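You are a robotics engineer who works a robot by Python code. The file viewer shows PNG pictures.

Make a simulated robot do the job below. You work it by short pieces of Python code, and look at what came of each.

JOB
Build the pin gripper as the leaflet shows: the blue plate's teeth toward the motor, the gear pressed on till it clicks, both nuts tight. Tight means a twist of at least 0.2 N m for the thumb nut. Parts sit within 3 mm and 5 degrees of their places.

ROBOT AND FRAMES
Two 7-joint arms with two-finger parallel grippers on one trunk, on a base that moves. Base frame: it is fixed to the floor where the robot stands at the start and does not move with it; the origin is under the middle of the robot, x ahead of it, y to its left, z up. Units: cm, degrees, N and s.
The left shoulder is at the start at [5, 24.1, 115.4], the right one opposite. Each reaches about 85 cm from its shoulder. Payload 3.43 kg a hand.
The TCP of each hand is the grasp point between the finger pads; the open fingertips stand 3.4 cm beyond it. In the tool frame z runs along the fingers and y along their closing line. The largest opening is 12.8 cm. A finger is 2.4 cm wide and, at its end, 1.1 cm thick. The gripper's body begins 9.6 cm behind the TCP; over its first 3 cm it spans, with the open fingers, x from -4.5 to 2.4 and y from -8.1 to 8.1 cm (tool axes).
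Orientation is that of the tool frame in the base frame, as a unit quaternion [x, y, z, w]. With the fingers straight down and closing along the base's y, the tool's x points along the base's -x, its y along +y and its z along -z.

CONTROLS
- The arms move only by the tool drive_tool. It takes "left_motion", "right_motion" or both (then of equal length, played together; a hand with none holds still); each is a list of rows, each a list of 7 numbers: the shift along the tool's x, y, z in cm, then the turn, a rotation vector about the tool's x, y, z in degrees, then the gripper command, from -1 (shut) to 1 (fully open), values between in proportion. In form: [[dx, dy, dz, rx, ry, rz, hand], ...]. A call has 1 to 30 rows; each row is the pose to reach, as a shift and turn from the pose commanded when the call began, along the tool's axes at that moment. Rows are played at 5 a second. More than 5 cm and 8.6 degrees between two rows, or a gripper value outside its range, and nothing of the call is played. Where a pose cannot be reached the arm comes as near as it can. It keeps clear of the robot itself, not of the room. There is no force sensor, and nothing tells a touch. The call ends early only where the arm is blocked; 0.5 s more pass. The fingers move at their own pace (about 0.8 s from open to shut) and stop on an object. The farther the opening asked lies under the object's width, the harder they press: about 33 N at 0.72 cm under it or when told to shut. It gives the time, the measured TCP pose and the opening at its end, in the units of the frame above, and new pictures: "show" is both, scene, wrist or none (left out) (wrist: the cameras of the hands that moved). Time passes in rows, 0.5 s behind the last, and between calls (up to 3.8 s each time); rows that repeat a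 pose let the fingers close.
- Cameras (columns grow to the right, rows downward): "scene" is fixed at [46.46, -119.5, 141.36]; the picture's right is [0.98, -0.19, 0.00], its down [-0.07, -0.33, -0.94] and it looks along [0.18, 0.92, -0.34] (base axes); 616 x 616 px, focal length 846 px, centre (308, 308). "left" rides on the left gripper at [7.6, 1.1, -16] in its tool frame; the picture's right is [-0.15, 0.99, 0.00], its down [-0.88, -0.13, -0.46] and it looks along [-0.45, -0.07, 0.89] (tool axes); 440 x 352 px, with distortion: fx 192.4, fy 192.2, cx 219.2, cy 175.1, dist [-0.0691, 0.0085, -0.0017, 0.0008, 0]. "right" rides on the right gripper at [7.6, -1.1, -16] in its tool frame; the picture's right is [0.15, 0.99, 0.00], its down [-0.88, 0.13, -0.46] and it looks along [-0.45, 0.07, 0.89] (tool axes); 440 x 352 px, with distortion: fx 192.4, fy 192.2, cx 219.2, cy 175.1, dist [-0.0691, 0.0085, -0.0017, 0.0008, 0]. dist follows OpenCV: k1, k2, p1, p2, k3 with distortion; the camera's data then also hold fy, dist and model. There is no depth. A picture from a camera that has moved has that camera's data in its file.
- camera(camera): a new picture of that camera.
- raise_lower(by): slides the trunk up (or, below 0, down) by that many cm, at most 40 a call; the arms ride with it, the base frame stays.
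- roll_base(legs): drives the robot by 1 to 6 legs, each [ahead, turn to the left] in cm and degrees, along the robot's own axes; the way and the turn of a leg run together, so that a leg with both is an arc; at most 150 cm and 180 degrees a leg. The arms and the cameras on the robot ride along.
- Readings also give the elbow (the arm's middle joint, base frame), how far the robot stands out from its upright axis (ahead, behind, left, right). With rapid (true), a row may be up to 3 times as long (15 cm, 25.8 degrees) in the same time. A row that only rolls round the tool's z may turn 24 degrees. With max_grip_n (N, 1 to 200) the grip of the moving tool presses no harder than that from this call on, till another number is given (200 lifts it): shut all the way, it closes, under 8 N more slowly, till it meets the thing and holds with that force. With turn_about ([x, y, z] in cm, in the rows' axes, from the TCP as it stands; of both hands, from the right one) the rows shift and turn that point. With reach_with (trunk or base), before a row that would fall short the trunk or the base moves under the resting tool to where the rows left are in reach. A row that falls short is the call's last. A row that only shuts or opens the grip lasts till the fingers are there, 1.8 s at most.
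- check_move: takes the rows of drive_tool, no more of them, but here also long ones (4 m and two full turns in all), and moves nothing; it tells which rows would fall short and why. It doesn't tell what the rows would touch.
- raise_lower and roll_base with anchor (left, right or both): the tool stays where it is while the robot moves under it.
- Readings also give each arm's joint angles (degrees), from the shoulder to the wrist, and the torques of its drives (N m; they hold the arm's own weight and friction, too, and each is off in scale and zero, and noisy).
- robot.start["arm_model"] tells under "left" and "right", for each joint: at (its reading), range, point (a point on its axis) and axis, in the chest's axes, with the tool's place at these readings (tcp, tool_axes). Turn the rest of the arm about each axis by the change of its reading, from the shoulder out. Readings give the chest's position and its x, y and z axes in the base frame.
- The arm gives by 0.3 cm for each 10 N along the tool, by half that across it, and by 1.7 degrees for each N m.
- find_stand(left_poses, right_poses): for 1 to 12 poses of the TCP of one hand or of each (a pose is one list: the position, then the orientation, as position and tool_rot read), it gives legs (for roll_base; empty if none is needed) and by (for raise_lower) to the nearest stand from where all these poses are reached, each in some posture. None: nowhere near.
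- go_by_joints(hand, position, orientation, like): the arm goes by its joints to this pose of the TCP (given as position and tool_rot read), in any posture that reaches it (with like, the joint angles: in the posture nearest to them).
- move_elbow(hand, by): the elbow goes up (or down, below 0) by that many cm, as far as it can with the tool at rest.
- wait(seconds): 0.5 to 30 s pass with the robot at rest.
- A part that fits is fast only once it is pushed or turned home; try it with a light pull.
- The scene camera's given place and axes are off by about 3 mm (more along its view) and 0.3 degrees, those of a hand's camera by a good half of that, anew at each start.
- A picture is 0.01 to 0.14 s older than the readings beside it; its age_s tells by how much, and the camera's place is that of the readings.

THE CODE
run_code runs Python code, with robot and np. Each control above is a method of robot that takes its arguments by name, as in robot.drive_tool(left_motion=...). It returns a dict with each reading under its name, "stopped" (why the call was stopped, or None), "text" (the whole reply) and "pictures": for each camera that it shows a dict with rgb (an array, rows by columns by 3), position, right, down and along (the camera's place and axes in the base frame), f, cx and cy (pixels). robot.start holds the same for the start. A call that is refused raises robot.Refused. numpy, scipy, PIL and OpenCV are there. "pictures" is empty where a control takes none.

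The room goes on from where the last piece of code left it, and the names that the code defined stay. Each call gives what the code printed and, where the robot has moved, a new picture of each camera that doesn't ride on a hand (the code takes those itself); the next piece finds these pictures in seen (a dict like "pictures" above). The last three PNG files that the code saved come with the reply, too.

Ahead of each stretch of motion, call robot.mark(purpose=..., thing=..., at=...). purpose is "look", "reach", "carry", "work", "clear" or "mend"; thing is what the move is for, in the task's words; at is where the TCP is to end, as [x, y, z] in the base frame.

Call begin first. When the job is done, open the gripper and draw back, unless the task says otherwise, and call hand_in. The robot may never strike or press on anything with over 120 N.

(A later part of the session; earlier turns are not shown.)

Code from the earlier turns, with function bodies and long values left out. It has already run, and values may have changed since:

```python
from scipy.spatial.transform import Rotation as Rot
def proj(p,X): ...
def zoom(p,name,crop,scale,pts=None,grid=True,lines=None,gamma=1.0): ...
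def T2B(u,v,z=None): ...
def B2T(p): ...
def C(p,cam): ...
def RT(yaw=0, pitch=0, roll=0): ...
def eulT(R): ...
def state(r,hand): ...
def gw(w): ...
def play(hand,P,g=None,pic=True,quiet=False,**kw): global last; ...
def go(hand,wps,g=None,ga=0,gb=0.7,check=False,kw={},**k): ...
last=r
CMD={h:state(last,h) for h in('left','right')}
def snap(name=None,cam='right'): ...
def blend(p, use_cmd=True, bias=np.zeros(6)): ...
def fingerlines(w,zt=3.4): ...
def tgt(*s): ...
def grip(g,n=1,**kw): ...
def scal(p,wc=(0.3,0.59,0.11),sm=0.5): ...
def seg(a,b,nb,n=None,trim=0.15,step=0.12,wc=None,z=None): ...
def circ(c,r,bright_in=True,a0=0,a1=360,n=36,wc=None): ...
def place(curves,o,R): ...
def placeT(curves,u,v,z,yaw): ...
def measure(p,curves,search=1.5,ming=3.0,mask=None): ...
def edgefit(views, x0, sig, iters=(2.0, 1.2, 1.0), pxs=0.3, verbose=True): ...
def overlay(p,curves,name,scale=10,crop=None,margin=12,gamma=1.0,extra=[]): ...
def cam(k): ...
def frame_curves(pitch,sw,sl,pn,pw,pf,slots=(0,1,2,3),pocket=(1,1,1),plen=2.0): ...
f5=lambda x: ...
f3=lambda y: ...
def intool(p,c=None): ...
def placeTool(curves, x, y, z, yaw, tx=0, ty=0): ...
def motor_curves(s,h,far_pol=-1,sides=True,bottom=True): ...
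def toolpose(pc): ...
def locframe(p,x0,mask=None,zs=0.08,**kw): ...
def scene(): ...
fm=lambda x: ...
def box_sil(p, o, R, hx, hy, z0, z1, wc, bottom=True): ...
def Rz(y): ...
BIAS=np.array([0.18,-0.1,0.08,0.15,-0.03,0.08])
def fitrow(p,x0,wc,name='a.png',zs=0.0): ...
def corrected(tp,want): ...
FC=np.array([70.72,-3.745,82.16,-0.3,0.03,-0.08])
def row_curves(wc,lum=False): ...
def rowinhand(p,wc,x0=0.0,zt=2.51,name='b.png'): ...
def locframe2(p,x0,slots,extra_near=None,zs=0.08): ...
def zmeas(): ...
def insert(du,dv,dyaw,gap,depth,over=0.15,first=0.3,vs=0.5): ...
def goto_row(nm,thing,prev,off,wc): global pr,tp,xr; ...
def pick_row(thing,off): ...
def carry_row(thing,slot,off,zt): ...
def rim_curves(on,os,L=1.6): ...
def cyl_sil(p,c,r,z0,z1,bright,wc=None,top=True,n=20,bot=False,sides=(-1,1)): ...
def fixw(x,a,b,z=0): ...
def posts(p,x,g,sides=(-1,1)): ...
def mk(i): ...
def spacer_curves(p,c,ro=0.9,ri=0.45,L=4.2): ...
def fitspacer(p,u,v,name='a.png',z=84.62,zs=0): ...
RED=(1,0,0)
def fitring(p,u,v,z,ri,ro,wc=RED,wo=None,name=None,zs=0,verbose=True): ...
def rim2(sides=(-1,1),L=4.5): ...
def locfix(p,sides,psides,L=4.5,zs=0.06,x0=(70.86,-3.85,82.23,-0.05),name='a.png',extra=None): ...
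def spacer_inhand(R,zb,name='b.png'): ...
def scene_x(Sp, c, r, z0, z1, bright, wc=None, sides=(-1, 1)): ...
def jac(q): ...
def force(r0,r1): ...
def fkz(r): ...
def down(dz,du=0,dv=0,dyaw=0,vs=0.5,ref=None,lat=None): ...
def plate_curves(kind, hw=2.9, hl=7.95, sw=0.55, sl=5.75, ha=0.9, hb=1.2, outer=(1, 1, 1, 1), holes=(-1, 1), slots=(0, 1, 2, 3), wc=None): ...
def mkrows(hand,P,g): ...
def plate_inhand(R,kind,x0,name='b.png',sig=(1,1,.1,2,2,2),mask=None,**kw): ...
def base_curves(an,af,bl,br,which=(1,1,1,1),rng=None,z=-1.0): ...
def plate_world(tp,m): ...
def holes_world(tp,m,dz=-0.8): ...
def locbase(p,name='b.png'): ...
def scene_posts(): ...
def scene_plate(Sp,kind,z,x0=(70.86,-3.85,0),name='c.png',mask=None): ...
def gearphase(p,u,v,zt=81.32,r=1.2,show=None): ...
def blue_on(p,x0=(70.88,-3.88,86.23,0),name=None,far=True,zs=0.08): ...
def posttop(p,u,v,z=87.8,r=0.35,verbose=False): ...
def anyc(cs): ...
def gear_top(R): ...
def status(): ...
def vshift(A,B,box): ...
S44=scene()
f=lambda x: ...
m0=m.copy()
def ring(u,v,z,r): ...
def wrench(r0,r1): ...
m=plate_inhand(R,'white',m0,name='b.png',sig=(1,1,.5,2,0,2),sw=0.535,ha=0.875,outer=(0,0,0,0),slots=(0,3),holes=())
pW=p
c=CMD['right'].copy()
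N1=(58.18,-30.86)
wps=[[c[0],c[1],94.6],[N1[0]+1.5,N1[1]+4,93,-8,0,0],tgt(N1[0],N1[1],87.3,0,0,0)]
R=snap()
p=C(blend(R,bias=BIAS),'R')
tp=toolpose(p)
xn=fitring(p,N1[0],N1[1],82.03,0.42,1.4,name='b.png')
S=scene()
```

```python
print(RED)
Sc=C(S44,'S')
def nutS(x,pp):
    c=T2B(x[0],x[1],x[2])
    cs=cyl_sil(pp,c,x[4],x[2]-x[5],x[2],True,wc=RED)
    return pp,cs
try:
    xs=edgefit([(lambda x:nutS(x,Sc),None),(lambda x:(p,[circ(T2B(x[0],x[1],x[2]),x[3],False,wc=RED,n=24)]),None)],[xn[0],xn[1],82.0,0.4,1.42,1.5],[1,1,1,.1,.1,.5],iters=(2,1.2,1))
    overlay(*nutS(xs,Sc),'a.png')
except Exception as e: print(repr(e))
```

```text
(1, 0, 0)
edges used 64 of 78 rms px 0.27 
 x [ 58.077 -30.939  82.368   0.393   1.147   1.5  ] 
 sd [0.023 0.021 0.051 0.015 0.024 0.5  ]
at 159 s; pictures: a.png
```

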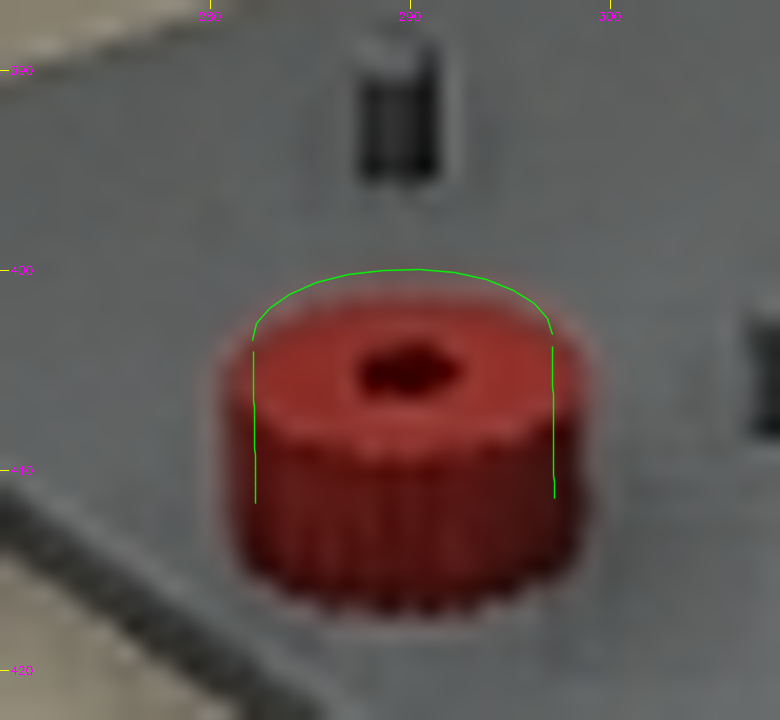

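```python
def nutS(x,pp):
    c=T2B(x[0],x[1],x[2])
    cs=cyl_sil(pp,c,x[4],x[2]-x[5],x[2],False,wc=(0,1,0),bot=True,n=8)+[circ(c,x[3],False,wc=RED,n=16)]
    return pp,cs
xs=edgefit([(lambda x:nutS(x,Sc),None),(lambda x:(p,[circ(T2B(x[0],x[1],x[2]),x[3],False,wc=RED,n=24)]),None)],[xn[0],xn[1],82.0,0.4,1.42,1.5],[1,1,1,.1,.1,.5],iters=(1.5,1.2,1))
overlay(*nutS(xs,Sc),'a.png')
xs2=edgefit([(lambda x:nutS(x,p),None),(lambda x:nutS(x,Sc),None)],xs,[1,1,1,.1,.1,.5],iters=(1.5,1.2,1))
overlay(*nutS(xs2,p),'b.png')
```

```text
edges used 84 of 84 rms px 0.24 
 x [ 58.151 -30.907  82.028   0.394   1.356   1.379] 
 sd [0.024 0.025 0.032 0.018 0.025 0.052]
edges used 114 of 120 rms px 0.28 
 x [ 58.162 -30.886  82.006   0.395   1.368   1.346] 
 sd [0.022 0.019 0.029 0.022 0.016 0.049]
at 159 s; pictures: a.png, b.png
```

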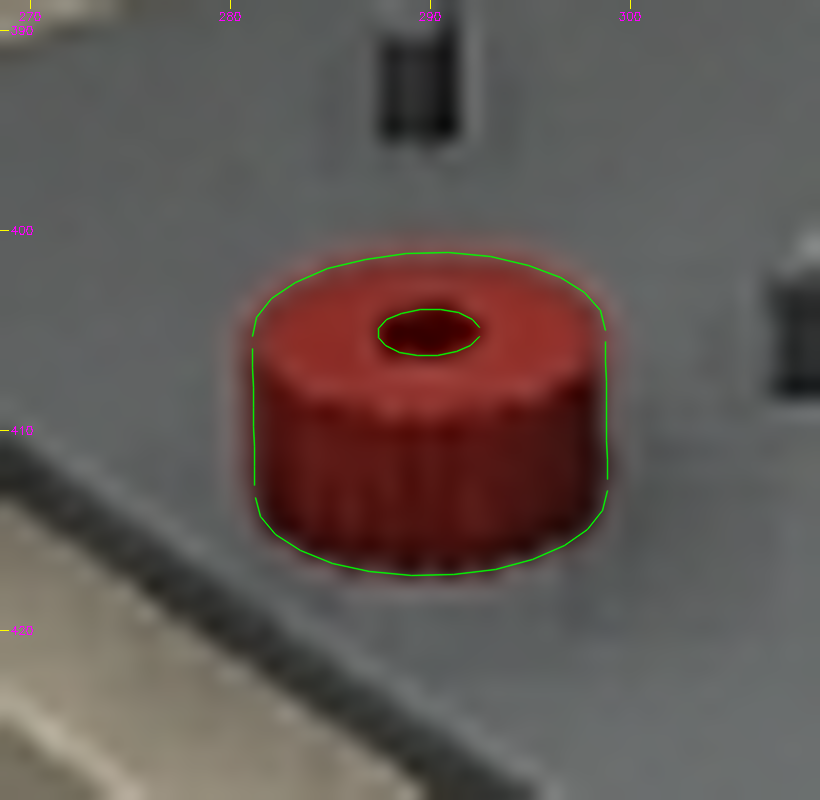

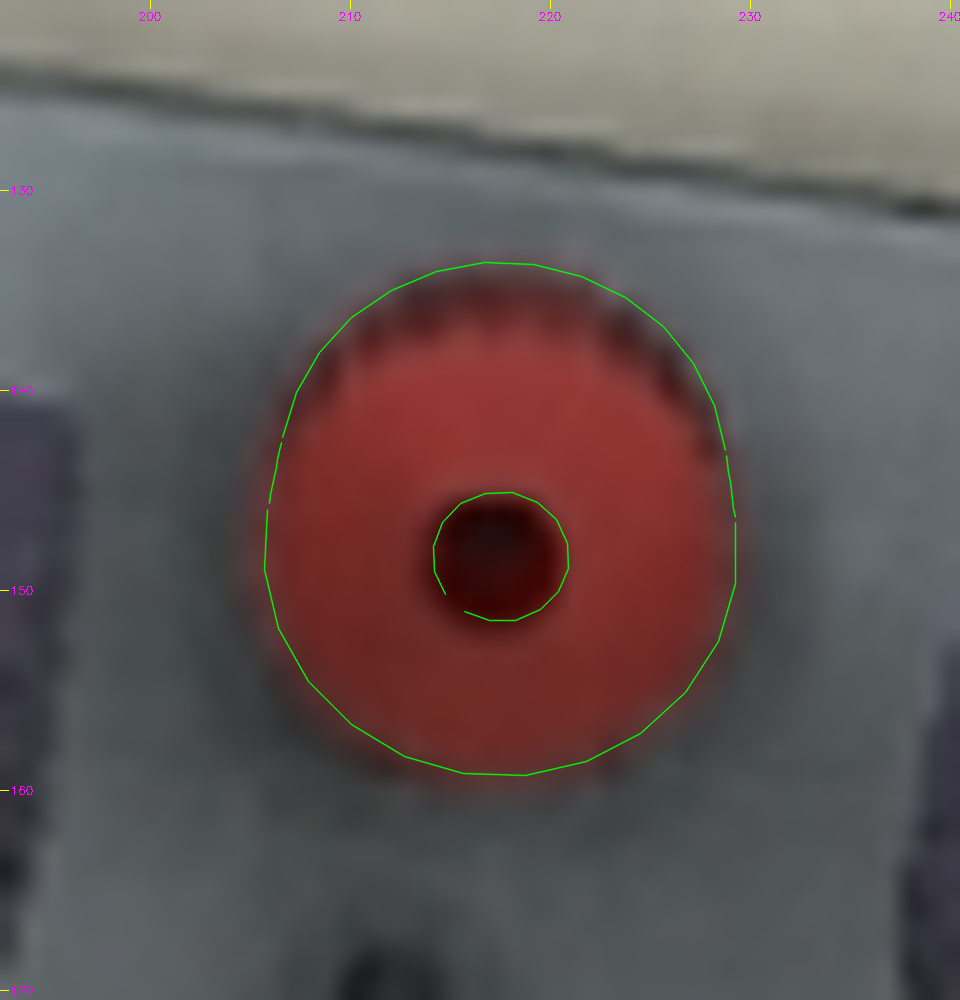

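```python
c=corrected(tp,[xn[0],xn[1],84.30,0,0,0]); print(c)
go('right',[c],g=gw(3.7),vs=1.3,ramp=1.5)
grip(-1)
R=snap(); p=C(blend(R,bias=BIAS),'R'); tp=toolpose(p); print(tp)
def nut_inhand(R,z=2.27,zs=0,name='b.png',x0=(0,0)):
    t=intool(R)
    def f(x):
        cs=[circ((0,0,0),x[3],False,wc=RED,n=24)]+[circ((0,0,0),x[4],True,a0=a,a1=a+100,wc=RED,n=14) for a in(-50,130)]
        return t,place(cs,np.array(x[:3]),Rot.from_quat([0,1,0,0]))
    x=edgefit([(f,None)],[x0[0],x0[1],z,0.4,1.37],[.5,.5,zs,.1,.1],iters=(2,1.2,1)); overlay(*f(x),name); return x
mn=nut_inhand(R,z=tp[2]-82.02)
zoom(R,'a.png',(170,110,270,210),8)
```

```text
[ 58.009 -30.828  84.177  -0.1     0.116  -0.017]
t 160.5 stopped None | right [ 58.08 -30.89  84.34  -0.1   -0.09  -0.14] meas-cmd [ 0.07 -0.06  0.16  0.   -0.2  -0.12] w 3.61
   q [84.4, 60.2, -103.1, 140.4, -106.0, 80.9, -94.9] tq [7.51, -0.14, 4.53, 0.98, -0.07, -0.06, 0.06] chest [30.91, 1.31, 115.42]
t 161.2 stopped None | right [ 58.08 -30.88  84.33  -0.1   -0.09  -0.14] meas-cmd [ 0.07 -0.06  0.15  0.   -0.2  -0.12] w 2.6
   q [84.4, 60.2, -103.1, 140.4, -106.0, 80.9, -94.9] tq [8.15, 0.77, 4.04, 1.03, -0.02, 0.01, -0.03] chest [30.92, 1.32, 115.42]
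[ 58.142 -30.889  84.267  -0.06   -0.047  -0.031]
edges used 41 of 52 rms px 0.17 
 x [ 0.035 -0.002  2.247  0.416  1.375] 
 sd [0.018 0.018 0.    0.015 0.022]
at 161 s; pictures: scene, b.png, a.png
```

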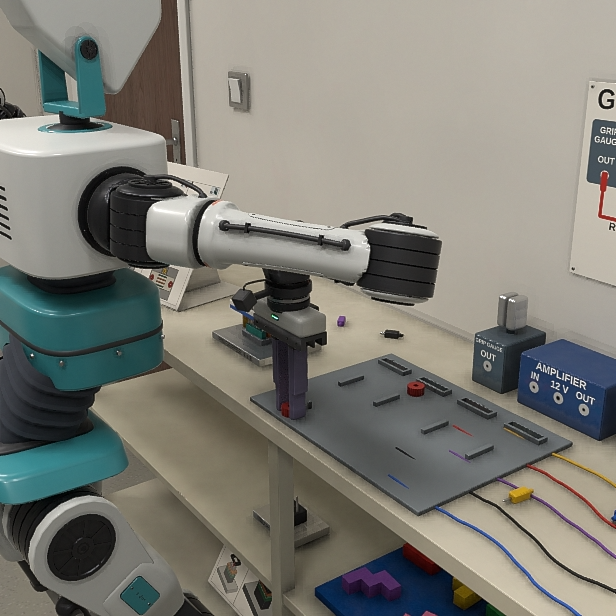

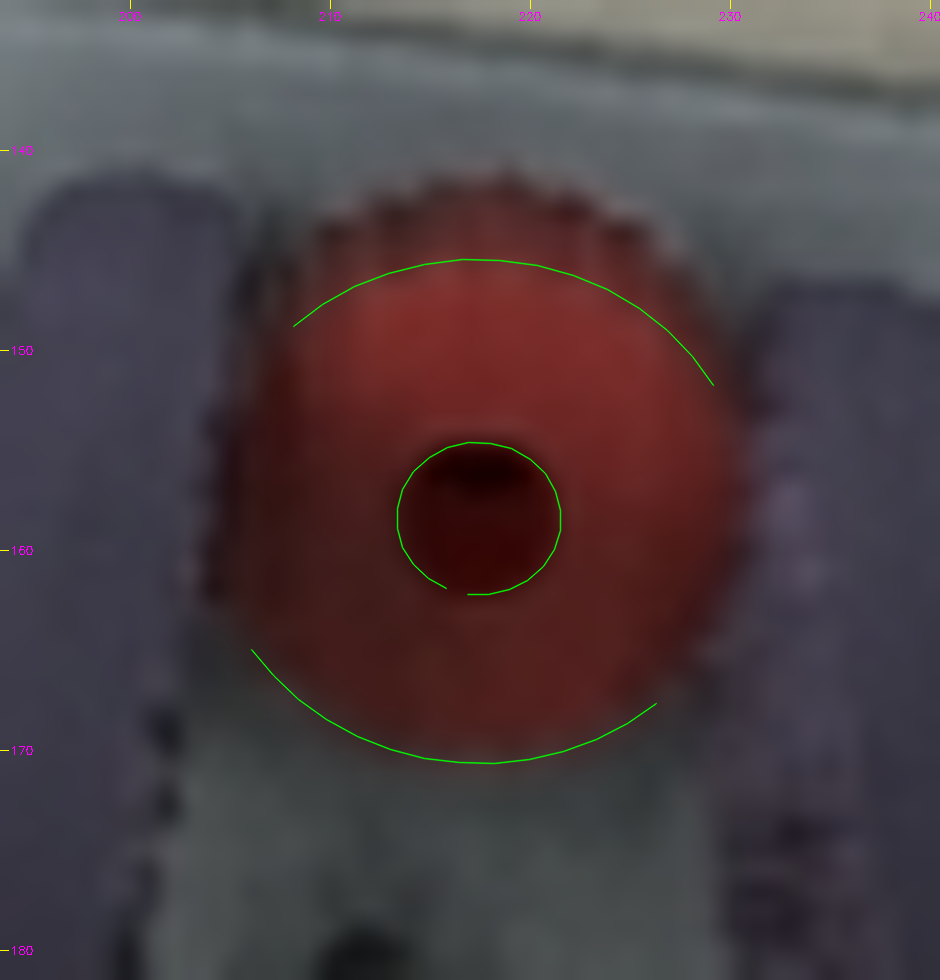

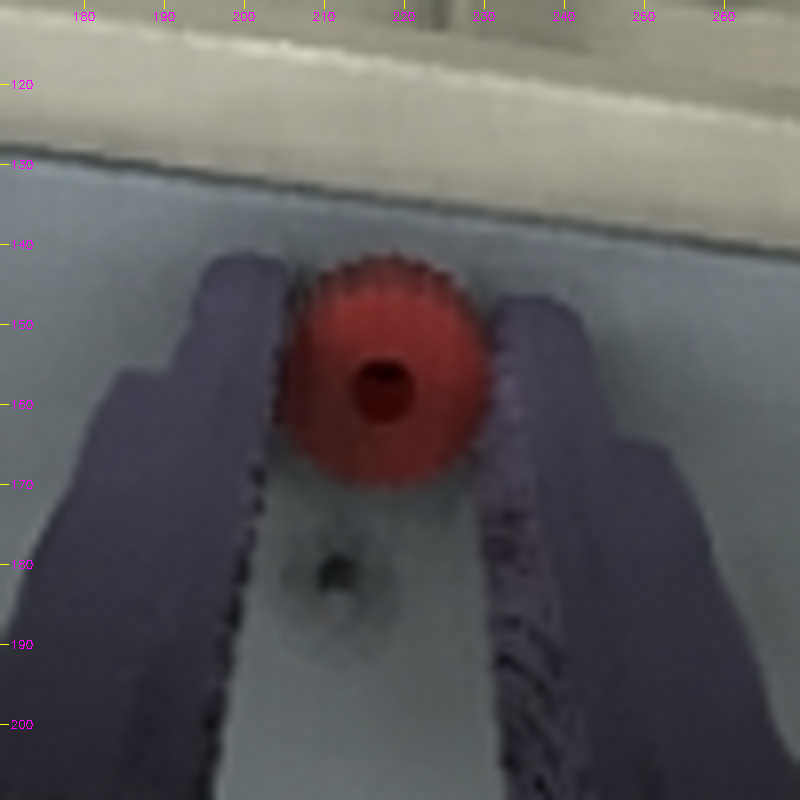

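```python
mn1=mn.copy(); RN1=R
NB=tp[2]-80.43; print(NB)
c=CMD['right'].copy()
PF=np.array([FC[0]+0.0,FC[1]+6.6]); PN=np.array([FC[0]+0.02,FC[1]-6.6])
Y0=62
off=-(B2T(RT(Y0,0,0).apply([mn1[0],mn1[1],0])))[:2]; print(off)
hov=[PF[0]+off[0],PF[1]+off[1],92.1,Y0,0,0]
wps=[[c[0],c[1],88.5],[c[0]+4,c[1]+13,95.0,25,0,0],[hov[0],hov[1],95.5,Y0,0,0],hov]
P=go('right',wps,rad=[3,5,2.2],check=True); print(P.round(1))
print(robot.start['arm_model']['right'].keys() if isinstance(robot.start['arm_model']['right'],dict) else robot.start['arm_model']['right'])
# localisation by the white plate's outline, calibrated on the last picture of it
def locwhite(p,x0=(70.88,-3.85,87.03,0),name='b.png',segs=None,mask=None,verbose=True):
    wc=(0,0,1)
    def f(x):
        cs=[seg(a+(0,),b+(0,),n+(0,),trim=0.2,step=0.2,wc=wc) for a,b,n in segs]
        return p,placeT(cs,*x)
    x=edgefit([(f,mask)],x0,[1,1,0,1],iters=(2,1.2,1),verbose=verbose); overlay(*f(x),name); return x
allsegs=[((-2.9,-8),(-2.9,-5),(1,0)),((-2.9,2),(-2.9,8),(1,0)),((2.9,-8),(2.9,-5),(-1,0)),((2.9,3),(2.9,8),(-1,0)),((-2.9,8),(2.9,8),(0,-1)),((-2.9,-8),(2.9,-8),(0,1))]
xW=locwhite(pW,segs=allsegs); print(B2T(fixw(xW,0,6.6)),B2T(fixw(xW,0,-6.6)))
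```

```text
3.8373869491195762
[0.015 0.031]
15 rows; every row is in reach
[[ 58.  -30.8  85.3  -0.1   0.1  -0. ]
 [ 58.1 -30.4  87.6   0.6   0.1  -0. ]
 [ 58.8 -28.1  89.9   5.1   0.1  -0. ]
 [ 59.8 -25.2  91.3  10.9   0.1  -0. ]
 [ 60.7 -22.2  92.8  16.6   0.   -0. ]
 [ 61.7 -19.2  94.1  22.4   0.   -0. ]
 [ 62.8 -16.   94.8  28.2   0.   -0. ]
 [ 64.1 -12.9  95.1  33.9   0.    0. ]
 [ 65.4  -9.7  95.2  39.5   0.    0. ]
 [ 66.8  -6.5  95.3  45.2   0.    0. ]
 [ 68.1  -3.4  95.3  50.9   0.    0. ]
 [ 69.4  -0.2  95.4  56.5   0.    0. ]
 [ 70.5   2.4  94.9  61.1   0.    0. ]
 [ 70.7   2.9  93.1  62.    0.    0. ]
 [ 70.7   2.9  92.1  62.    0.    0. ]]
dict_keys(['at', 'range', 'point', 'axis', 'slides', 'tcp', 'tool_axes'])
edges used 124 of 127 rms px 0.28 
 x [70.807 -3.892 87.03   0.024] 
 sd [0.009 0.01  0.    0.088]
[70.805  2.708 87.03 ] [ 70.81  -10.492  87.03 ]
at 161 s; pictures: scene, b.png
```

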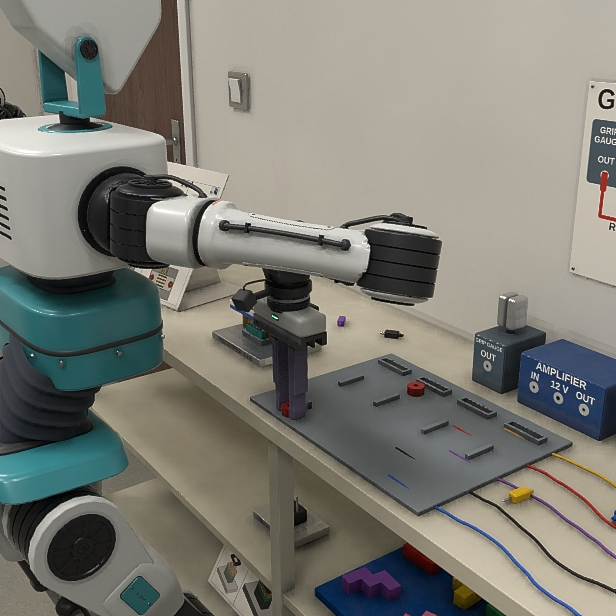

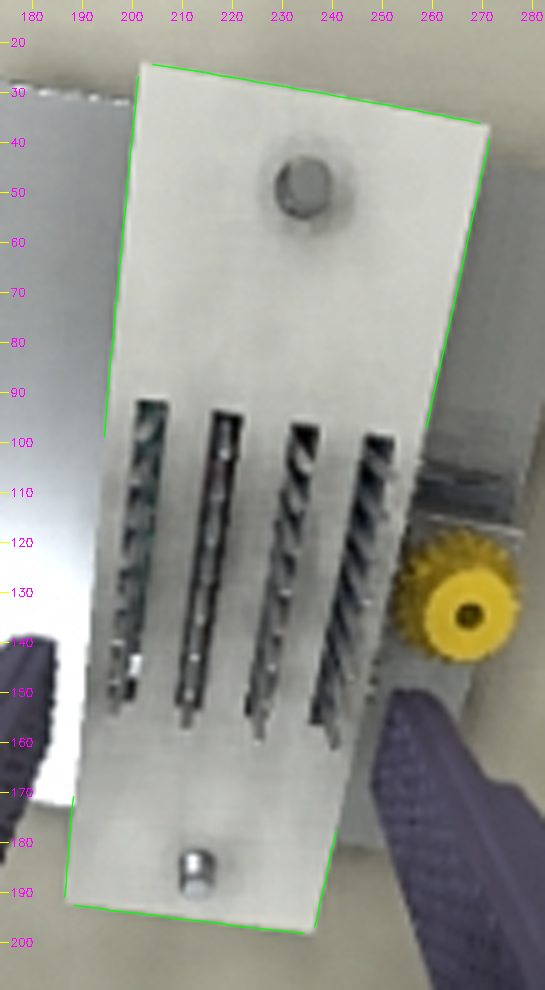

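```python
hov[2]=92.15; wps[-1]=hov
robot.mark(purpose='carry',thing='thumb nut',at=list(T2B(hov[0],hov[1],91.3)))
go('right',wps,rad=[3,5,2.0],vs=3.2)
R=snap(); p=C(blend(R,bias=BIAS),'R'); tp=toolpose(p); print(tp)
mn=nut_inhand(R,z=mn1[2],name='d.png')
zoom(R,'a.png',(130,10,330,220),4.5)
S=scene(); zoom(S,'c.png',(215,265,310,340),11)
print(robot.start['arm_model']['right']['range'])
```

```text
t 164.9 stopped None | right [70.78  2.84 92.28 61.95 -0.16  0.01] meas-cmd [ 0.08 -0.05  0.13 -0.05 -0.16  0.01] w 2.6
   q [92.6, -8.9, -92.3, 70.8, -86.6, 88.1, -159.2] tq [13.86, 0.51, 5.69, -0.83, -0.02, 0.02, 0.01] chest [30.91, 1.32, 115.37]
[70.842  2.763 92.24  62.033 -0.08   0.036]
edges used 29 of 52 rms px 0.34 
 x [-0.031 -0.002  2.247  0.377  1.526] 
 sd [0.023 0.022 0.    0.018 0.033]
[[-66.0, 170.0], [-23.0, 147.0], [-147.0, 147.0], [2.0, 144.0], [-164.0, 164.0], [-115.0, 115.0], [-172.0, 172.0]]
at 165 s; pictures: scene, d.png, a.png, c.png
```

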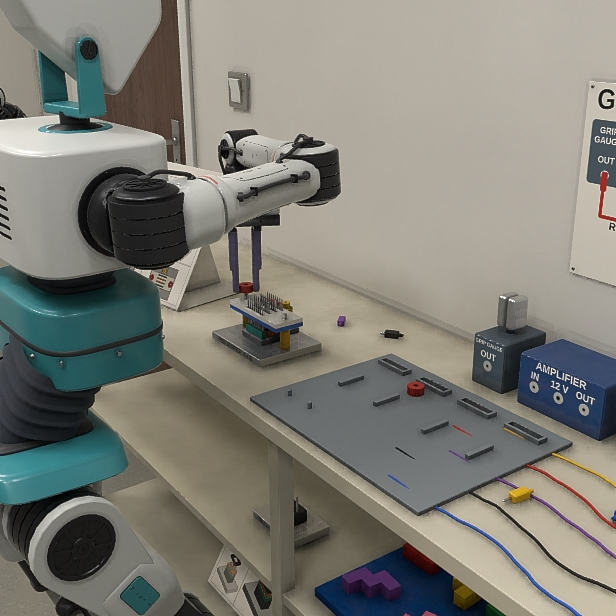

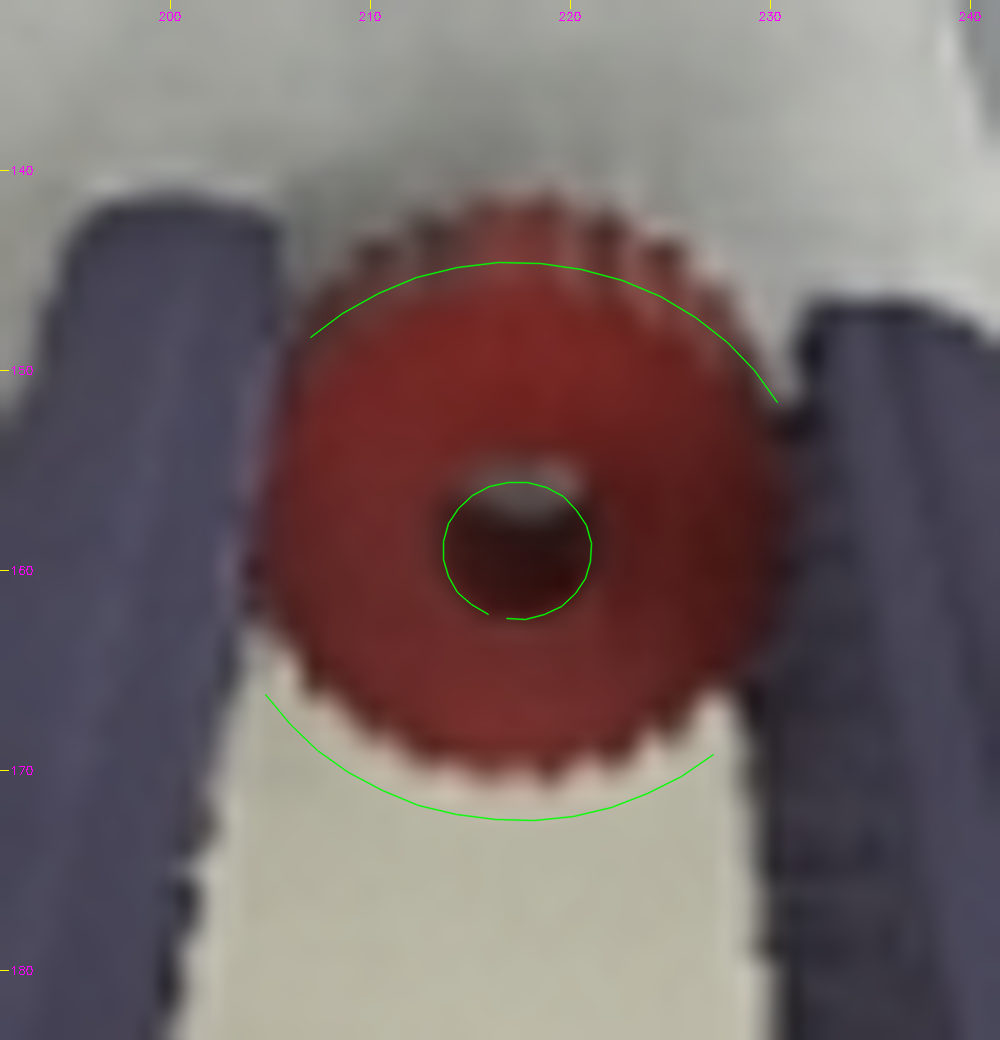

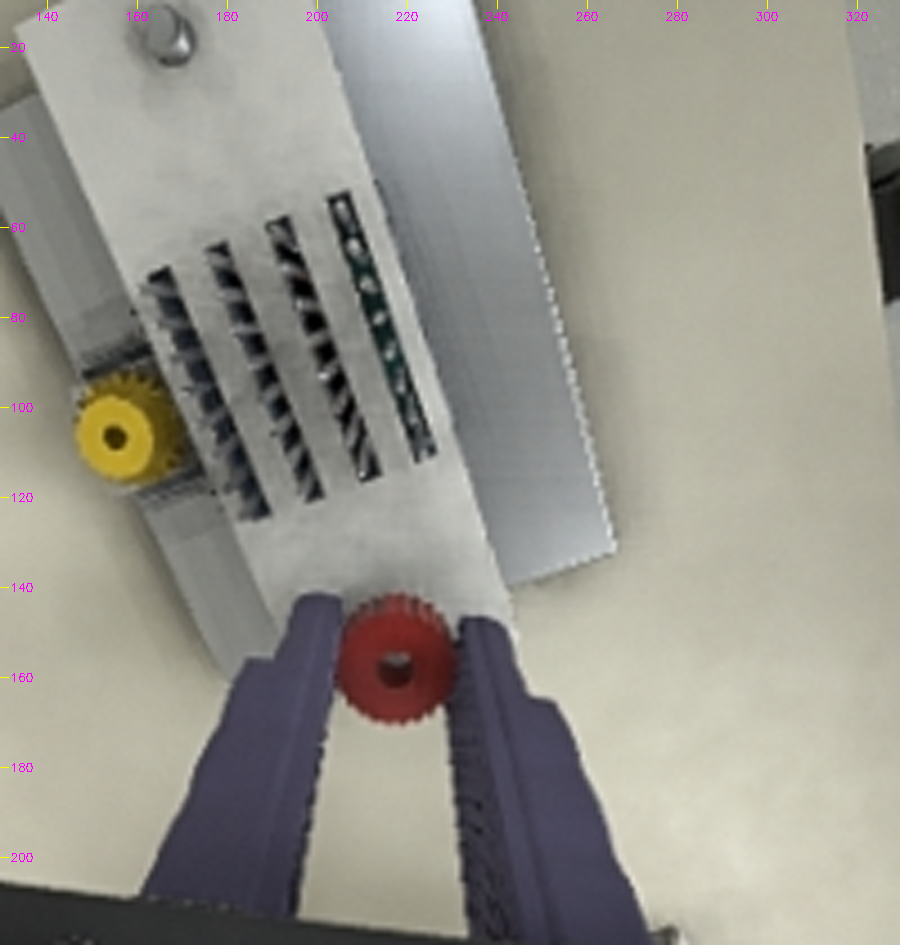

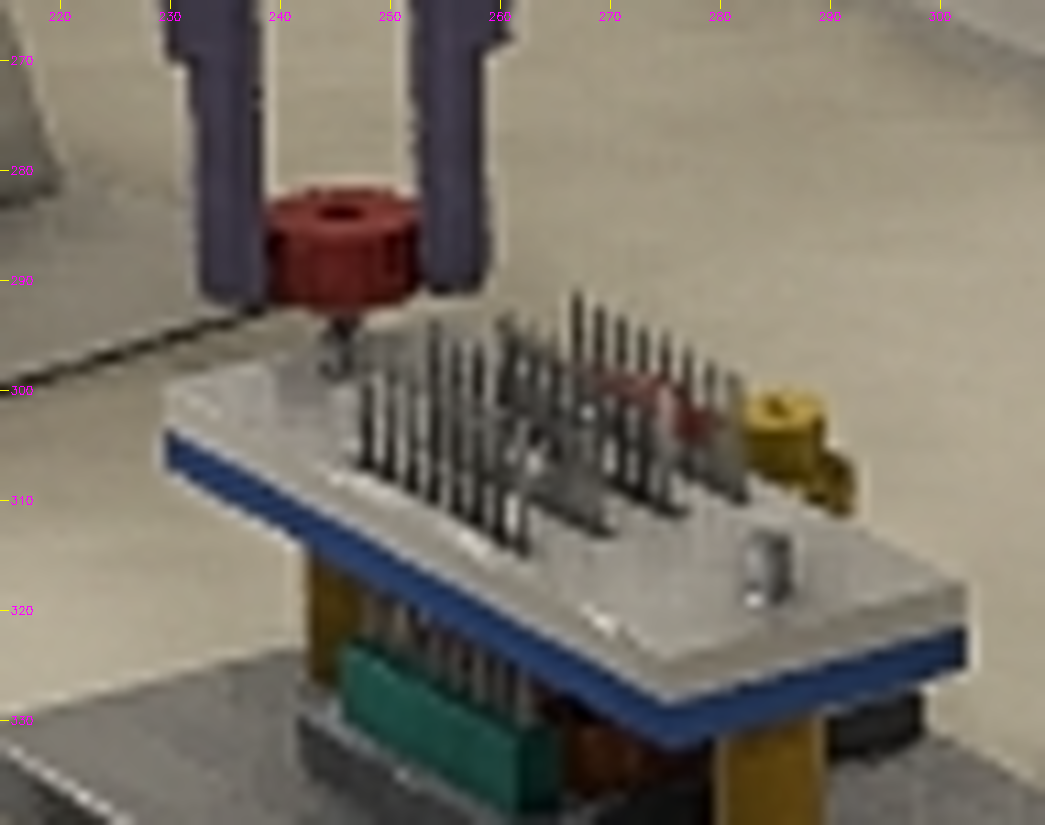

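```python
f=lambda x:(p,placeT([seg((-6.7,-5,-1),(-6.7,8.4,-1),(-1,0,0),trim=0.3,step=.2),seg((-6.7,8.4,-1),(-3.8,8.4,-1),(0,1,0),trim=0.3,step=.1),seg((6.7,3,-1),(6.7,8.0,-1),(1,0,0),trim=0.3,step=.2),seg((6.7,-6,-1),(6.7,-2.5,-1),(1,0,0),trim=0.3,step=.2)],*x))
fx=edgefit([(f,None)],[70.86,-3.85,82.23,0],[1,1,0,1],iters=(2,1,1)); overlay(*f(fx),'a.png'); print('post by base',B2T(fixw(fx,0,6.6,5.57)))
segs=[((2.9,-8),(2.9,-2),(-1,0)),((2.9,2.5),(2.9,6.0),(-1,0)),((-2.9,-6),(-2.9,-1),(-1,0))]
sl=lambda x:(p,placeT([seg((a-.27,s*2.875,0),(a+.27,s*2.875,0),(0,s,0),trim=0.12,n=3) for a in(-2.1,-.7,.7) for s in(-1,1)]+[seg((-2.1+s*.2675,-2.8,0),(-2.1+s*.2675,2.8,0),(s,0,0),n=20) for s in(-1,1)]+[seg(a+(0,),b+(0,),n+(0,),trim=0.2,step=0.2) for a,b,n in segs[:2]],*x))
xx=edgefit([(sl,None)],[70.82,-3.88,87.03,0],[1,1,0,1],iters=(2,1,1)); overlay(*sl(xx),'b.png'); print('hole by plate',B2T(fixw(xx,0,6.6)))
print('nut',B2T(T2B(*tp[:3])+RT(*tp[3:]).apply([mn1[0],mn1[1],NB])))
zoom(S,'c.png',(228,275,264,305),28,gamma=0.8,lines=[proj(C(S,'S'),np.array([T2B(70.87,2.73,z) for z in(86.9,90.5)]))])
```

```text
edges used 78 of 123 rms px 0.23 
 x [71.043 -3.535 82.23  -0.352] 
 sd [0.019 0.038 0.    0.26 ]
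post by base [71.084  3.065 87.8  ]
edges used 99 of 100 rms px 0.19 
 x [70.857 -3.81  87.03   0.007] 
 sd [0.008 0.018 0.    0.121]
hole by plate [70.856  2.79  87.03 ]
nut [70.828  2.737 88.403]
at 165 s; pictures: a.png, b.png, c.png
```

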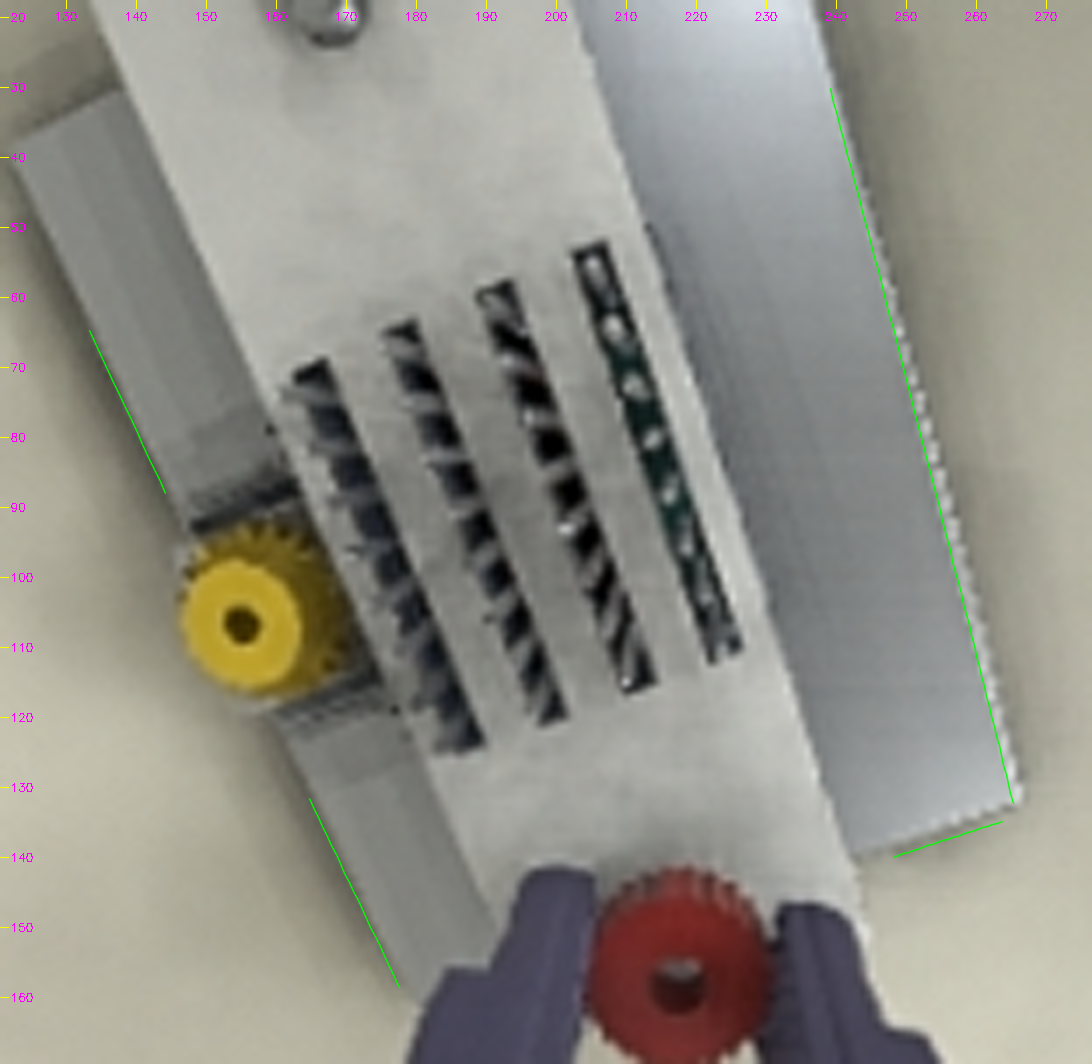

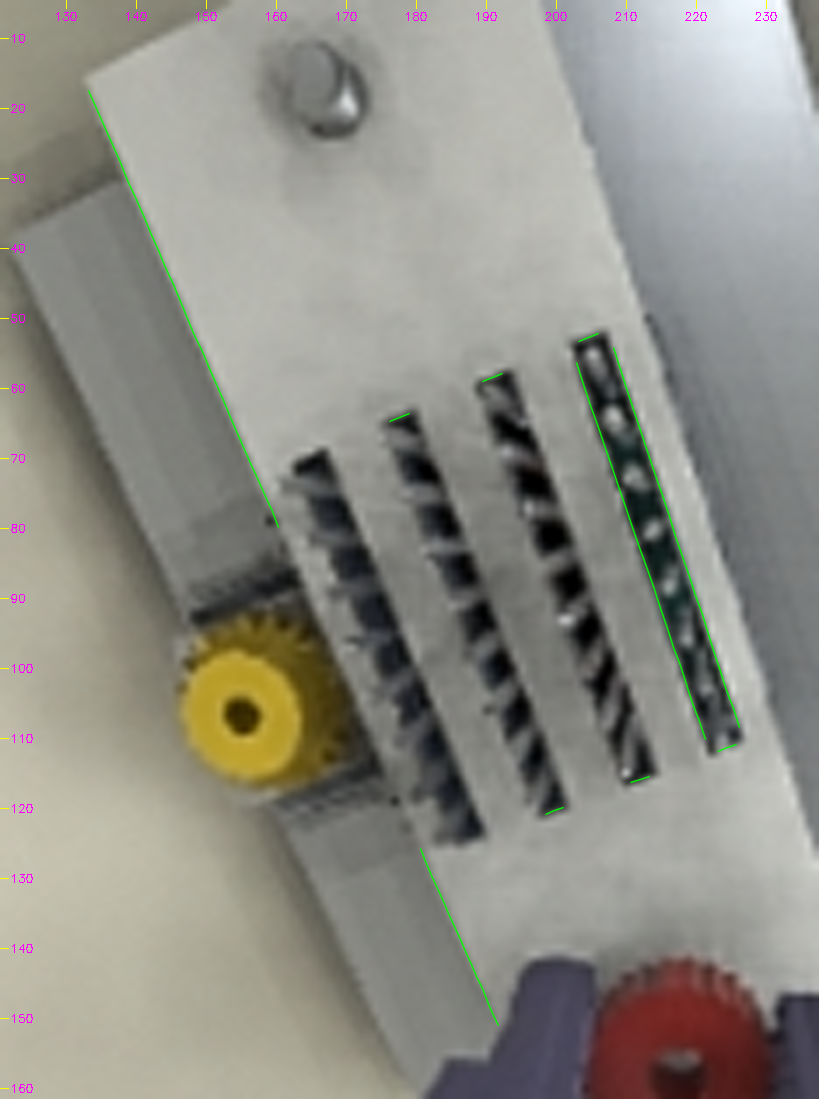

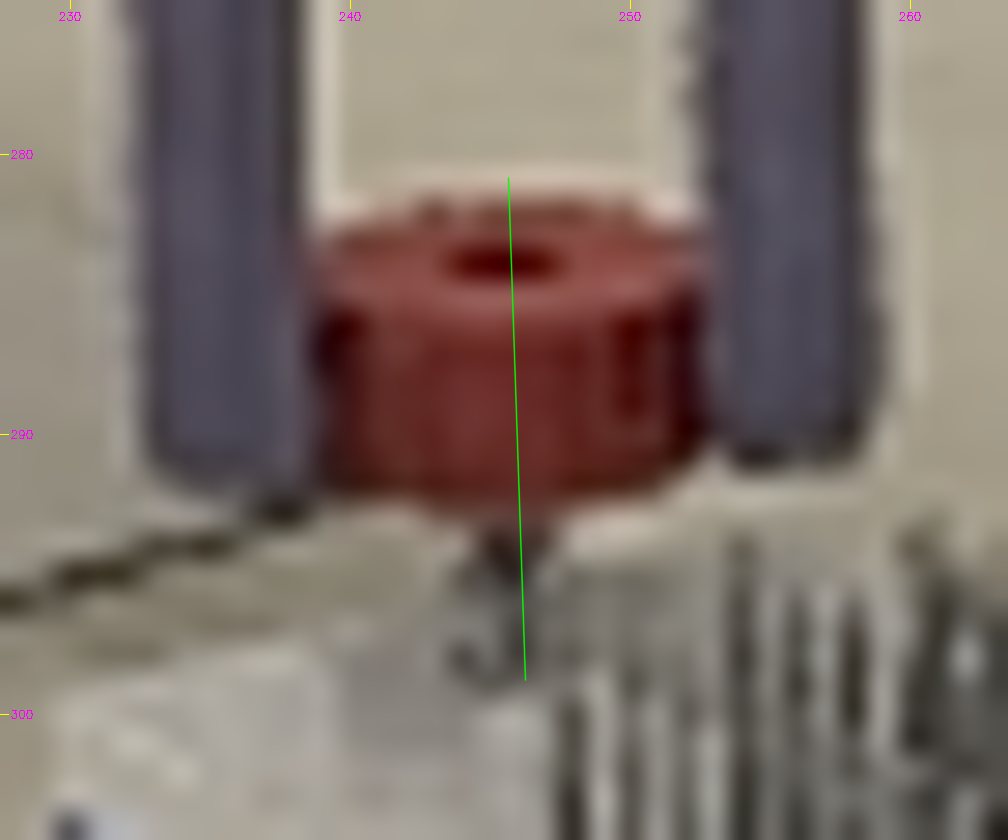

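```python
rfree=last
F,lag=down(0.98,du=0.025,dv=0.05,vs=0.35,lat=0.2)
R=snap(); p=C(blend(R,bias=BIAS),'R'); tp=toolpose(p); print(tp)
zoom(R,'a.png',(190,130,245,185),16,gamma=0.7)
S=scene(); zoom(S,'c.png',(228,275,264,305),28,gamma=0.8)
```

```text
t 166.2 stopped None | right [70.81  2.8  91.4  61.95  0.    0.  ] meas-cmd [ 0.08 -0.13  0.23 -0.05  0.    0.  ] w 2.6
   q [91.8, -9.1, -93.0, 70.5, -87.1, 87.4, -159.3] tq [13.37, 1.05, 6.11, -0.52, -0.12, -0.06, 0.01] chest [30.91, 1.32, 115.37]
   force [0.3 0.3 0.6] lag 0.10
[70.896  2.762 91.32  61.993  0.002  0.059]
at 166 s; pictures: scene, a.png, c.png
```

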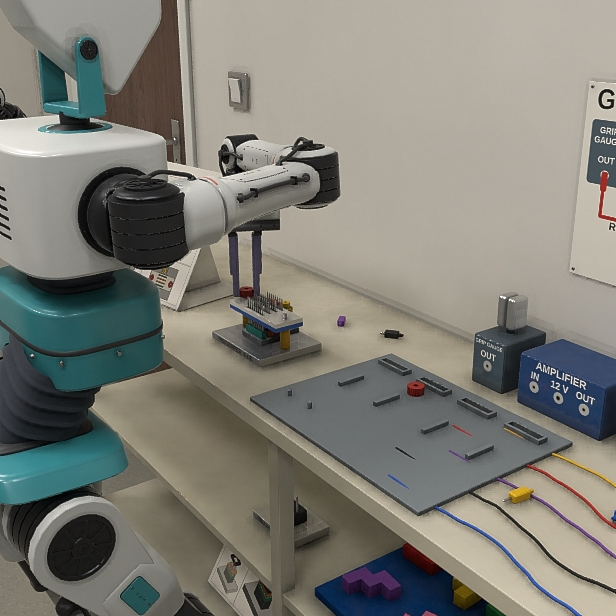

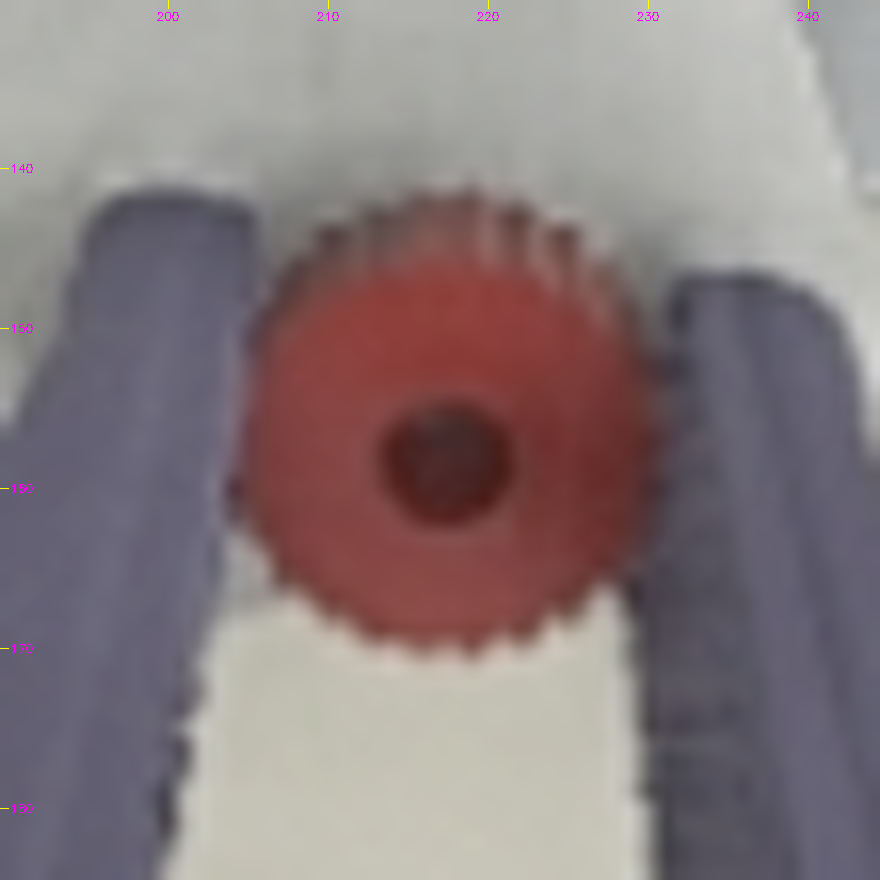

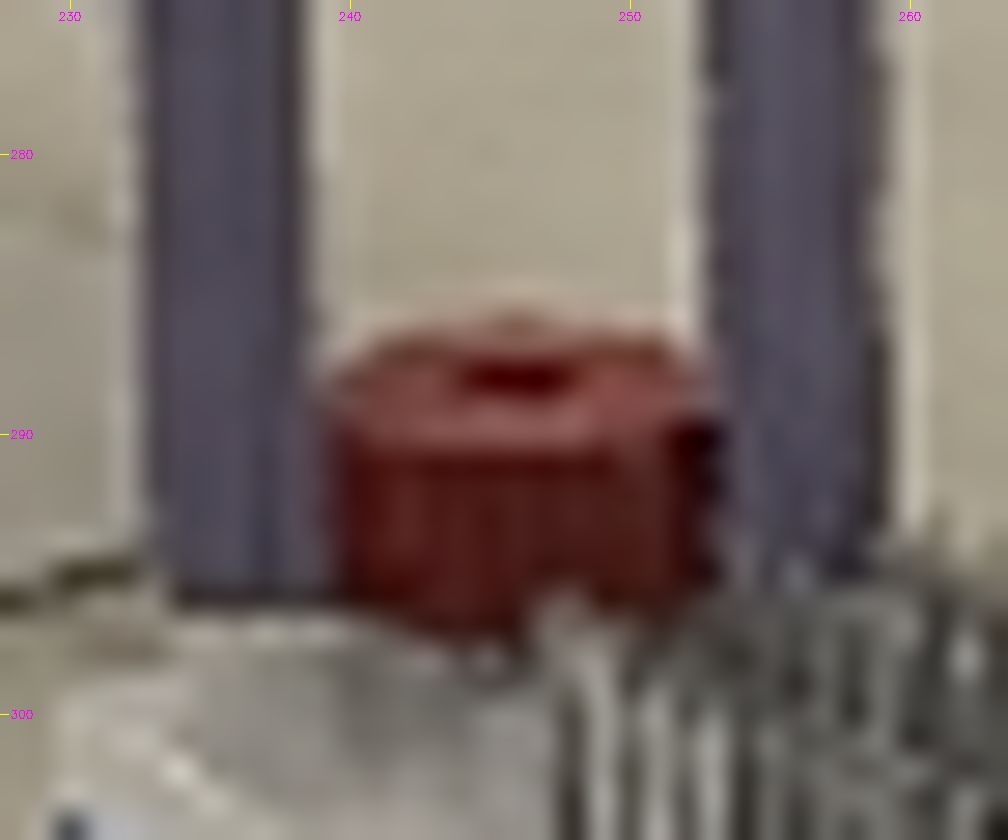

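```python
F,lag=down(0.3,vs=0.2,ref=rfree)
R=snap(); p=C(blend(R,bias=BIAS),'R'); tp=toolpose(p); print(tp)
zoom(R,'a.png',(190,130,245,185),16,gamma=0.7)
S=scene(); zoom(S,'c.png',(228,275,264,305),28,gamma=0.8)
print(wrench(rfree,last))
```

```text
t 166.8 stopped None | right [70.78  2.95 91.22 61.95 -0.16  0.01] meas-cmd [ 0.05  0.02  0.35 -0.05 -0.16  0.01] w 2.6
   q [91.7, -9.0, -93.1, 70.6, -87.3, 87.2, -159.2] tq [11.42, -0.12, 4.35, -1.01, -0.19, -0.15, -0.02] chest [30.89, 1.3, 115.37]
   force [ 0.7  0.8 -5.5] lag 0.18
[70.877  2.85  91.115 62.015 -0.095  0.062]
(array([ 1.599,  3.287, -5.767]), array([-0.603,  0.21 ,  0.03 ]), array([1.657, 2.309, 0.836, 0.554, 0.405, 0.05 ]))
at 167 s; pictures: scene, a.png, c.png
```

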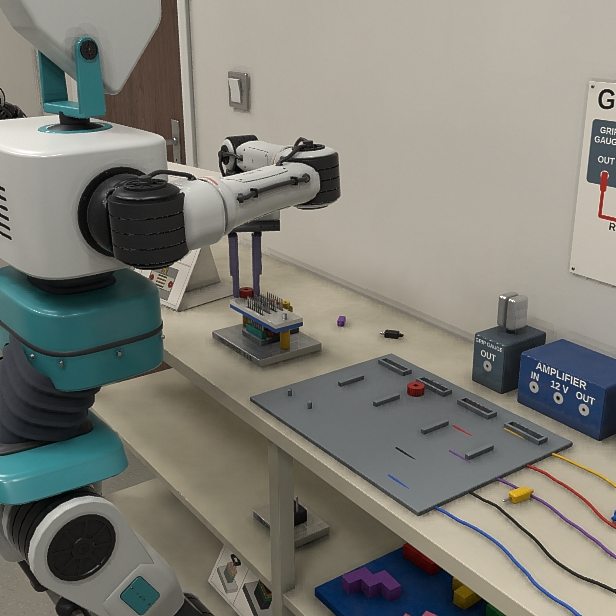

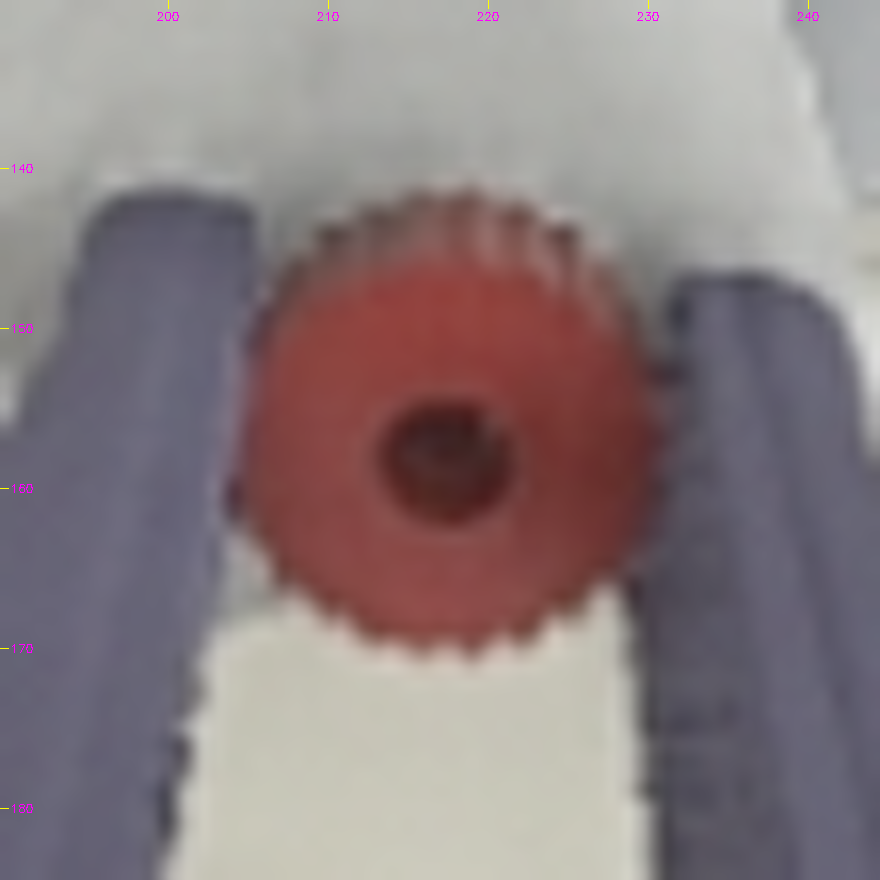

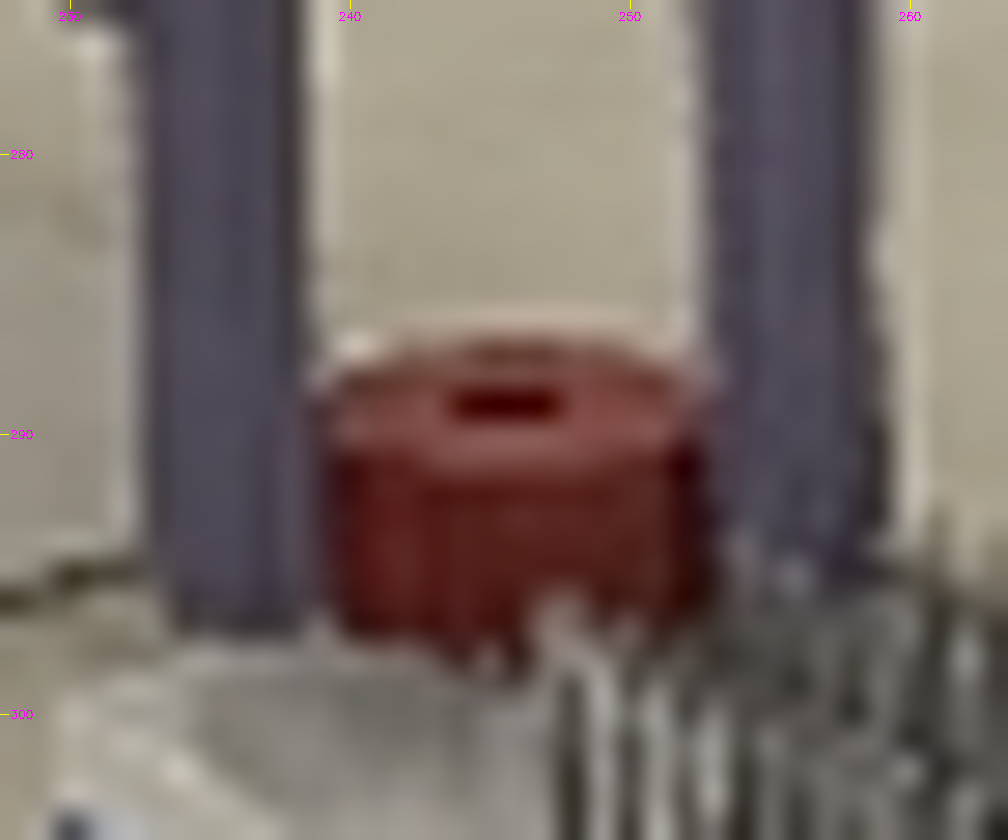

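```python
def twist(dy,dz=0,g=None,step=23.0,ease=True,**kw):
    c=CMD['right'].copy(); n=int(np.ceil(abs(dy)/step))
    if ease and abs(dy)>60:
        n=int(np.ceil(abs(dy)/step+1)); sp=np.ones(n); sp[0]=sp[-1]=0.5
    else: sp=np.ones(n)
    t=np.cumsum(sp)/sp.sum()
    P=[c+np.array([0,0,-dz*s,dy*s,0,0]) for s in t]
    return play('right',P,g,**kw)
def rep(ref):
    F=force(ref,last); s=state(last,'right'); print('   F',F.round(1),'tq7 %.2f'%last['right_joint torques'][6],'q7',last['right_joint angles'][6],'fkz-cmd %.2f'%(fkz(last)-CMD['right'][2]),'z %.2f'%s[2])
def look(crop=(228,275,264,305)):
    global R,S
    R=snap(); zoom(R,'a.png',(150,90,290,210),7,gamma=0.8)
    S=scene(); zoom(S,'c.png',crop,24,gamma=0.8)
print('free fkz-cmd',fkz(rfree)-92.15); rep(rfree)
S_a=S
robot.mark(purpose='work',thing='thumb nut',at=list(T2B(*CMD['right'][:3])))
twist(-115); rep(rfree); look()
```

```text
free fkz-cmd 0.1397805249430064
   F [ 0.7  0.8 -5.5] tq7 -0.02 q7 -159.2 fkz-cmd 0.42 z 91.22
t 168.4 stopped None | right [ 70.78   2.89  91.18 -52.6   -0.22   0.06] meas-cmd [ 0.05 -0.04  0.31  0.4  -0.22  0.06] w 2.6
   q [92.8, -9.2, -94.6, 70.5, -85.7, 86.2, -44.7] tq [12.62, -1.05, 5.3, -0.59, -0.03, -0.94, 0.01] chest [30.92, 1.24, 115.34]
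   F [ 0.5  4.1 -4.5] tq7 0.01 q7 -44.7 fkz-cmd 0.34 z 91.18
at 168 s; pictures: scene, a.png, c.png
```

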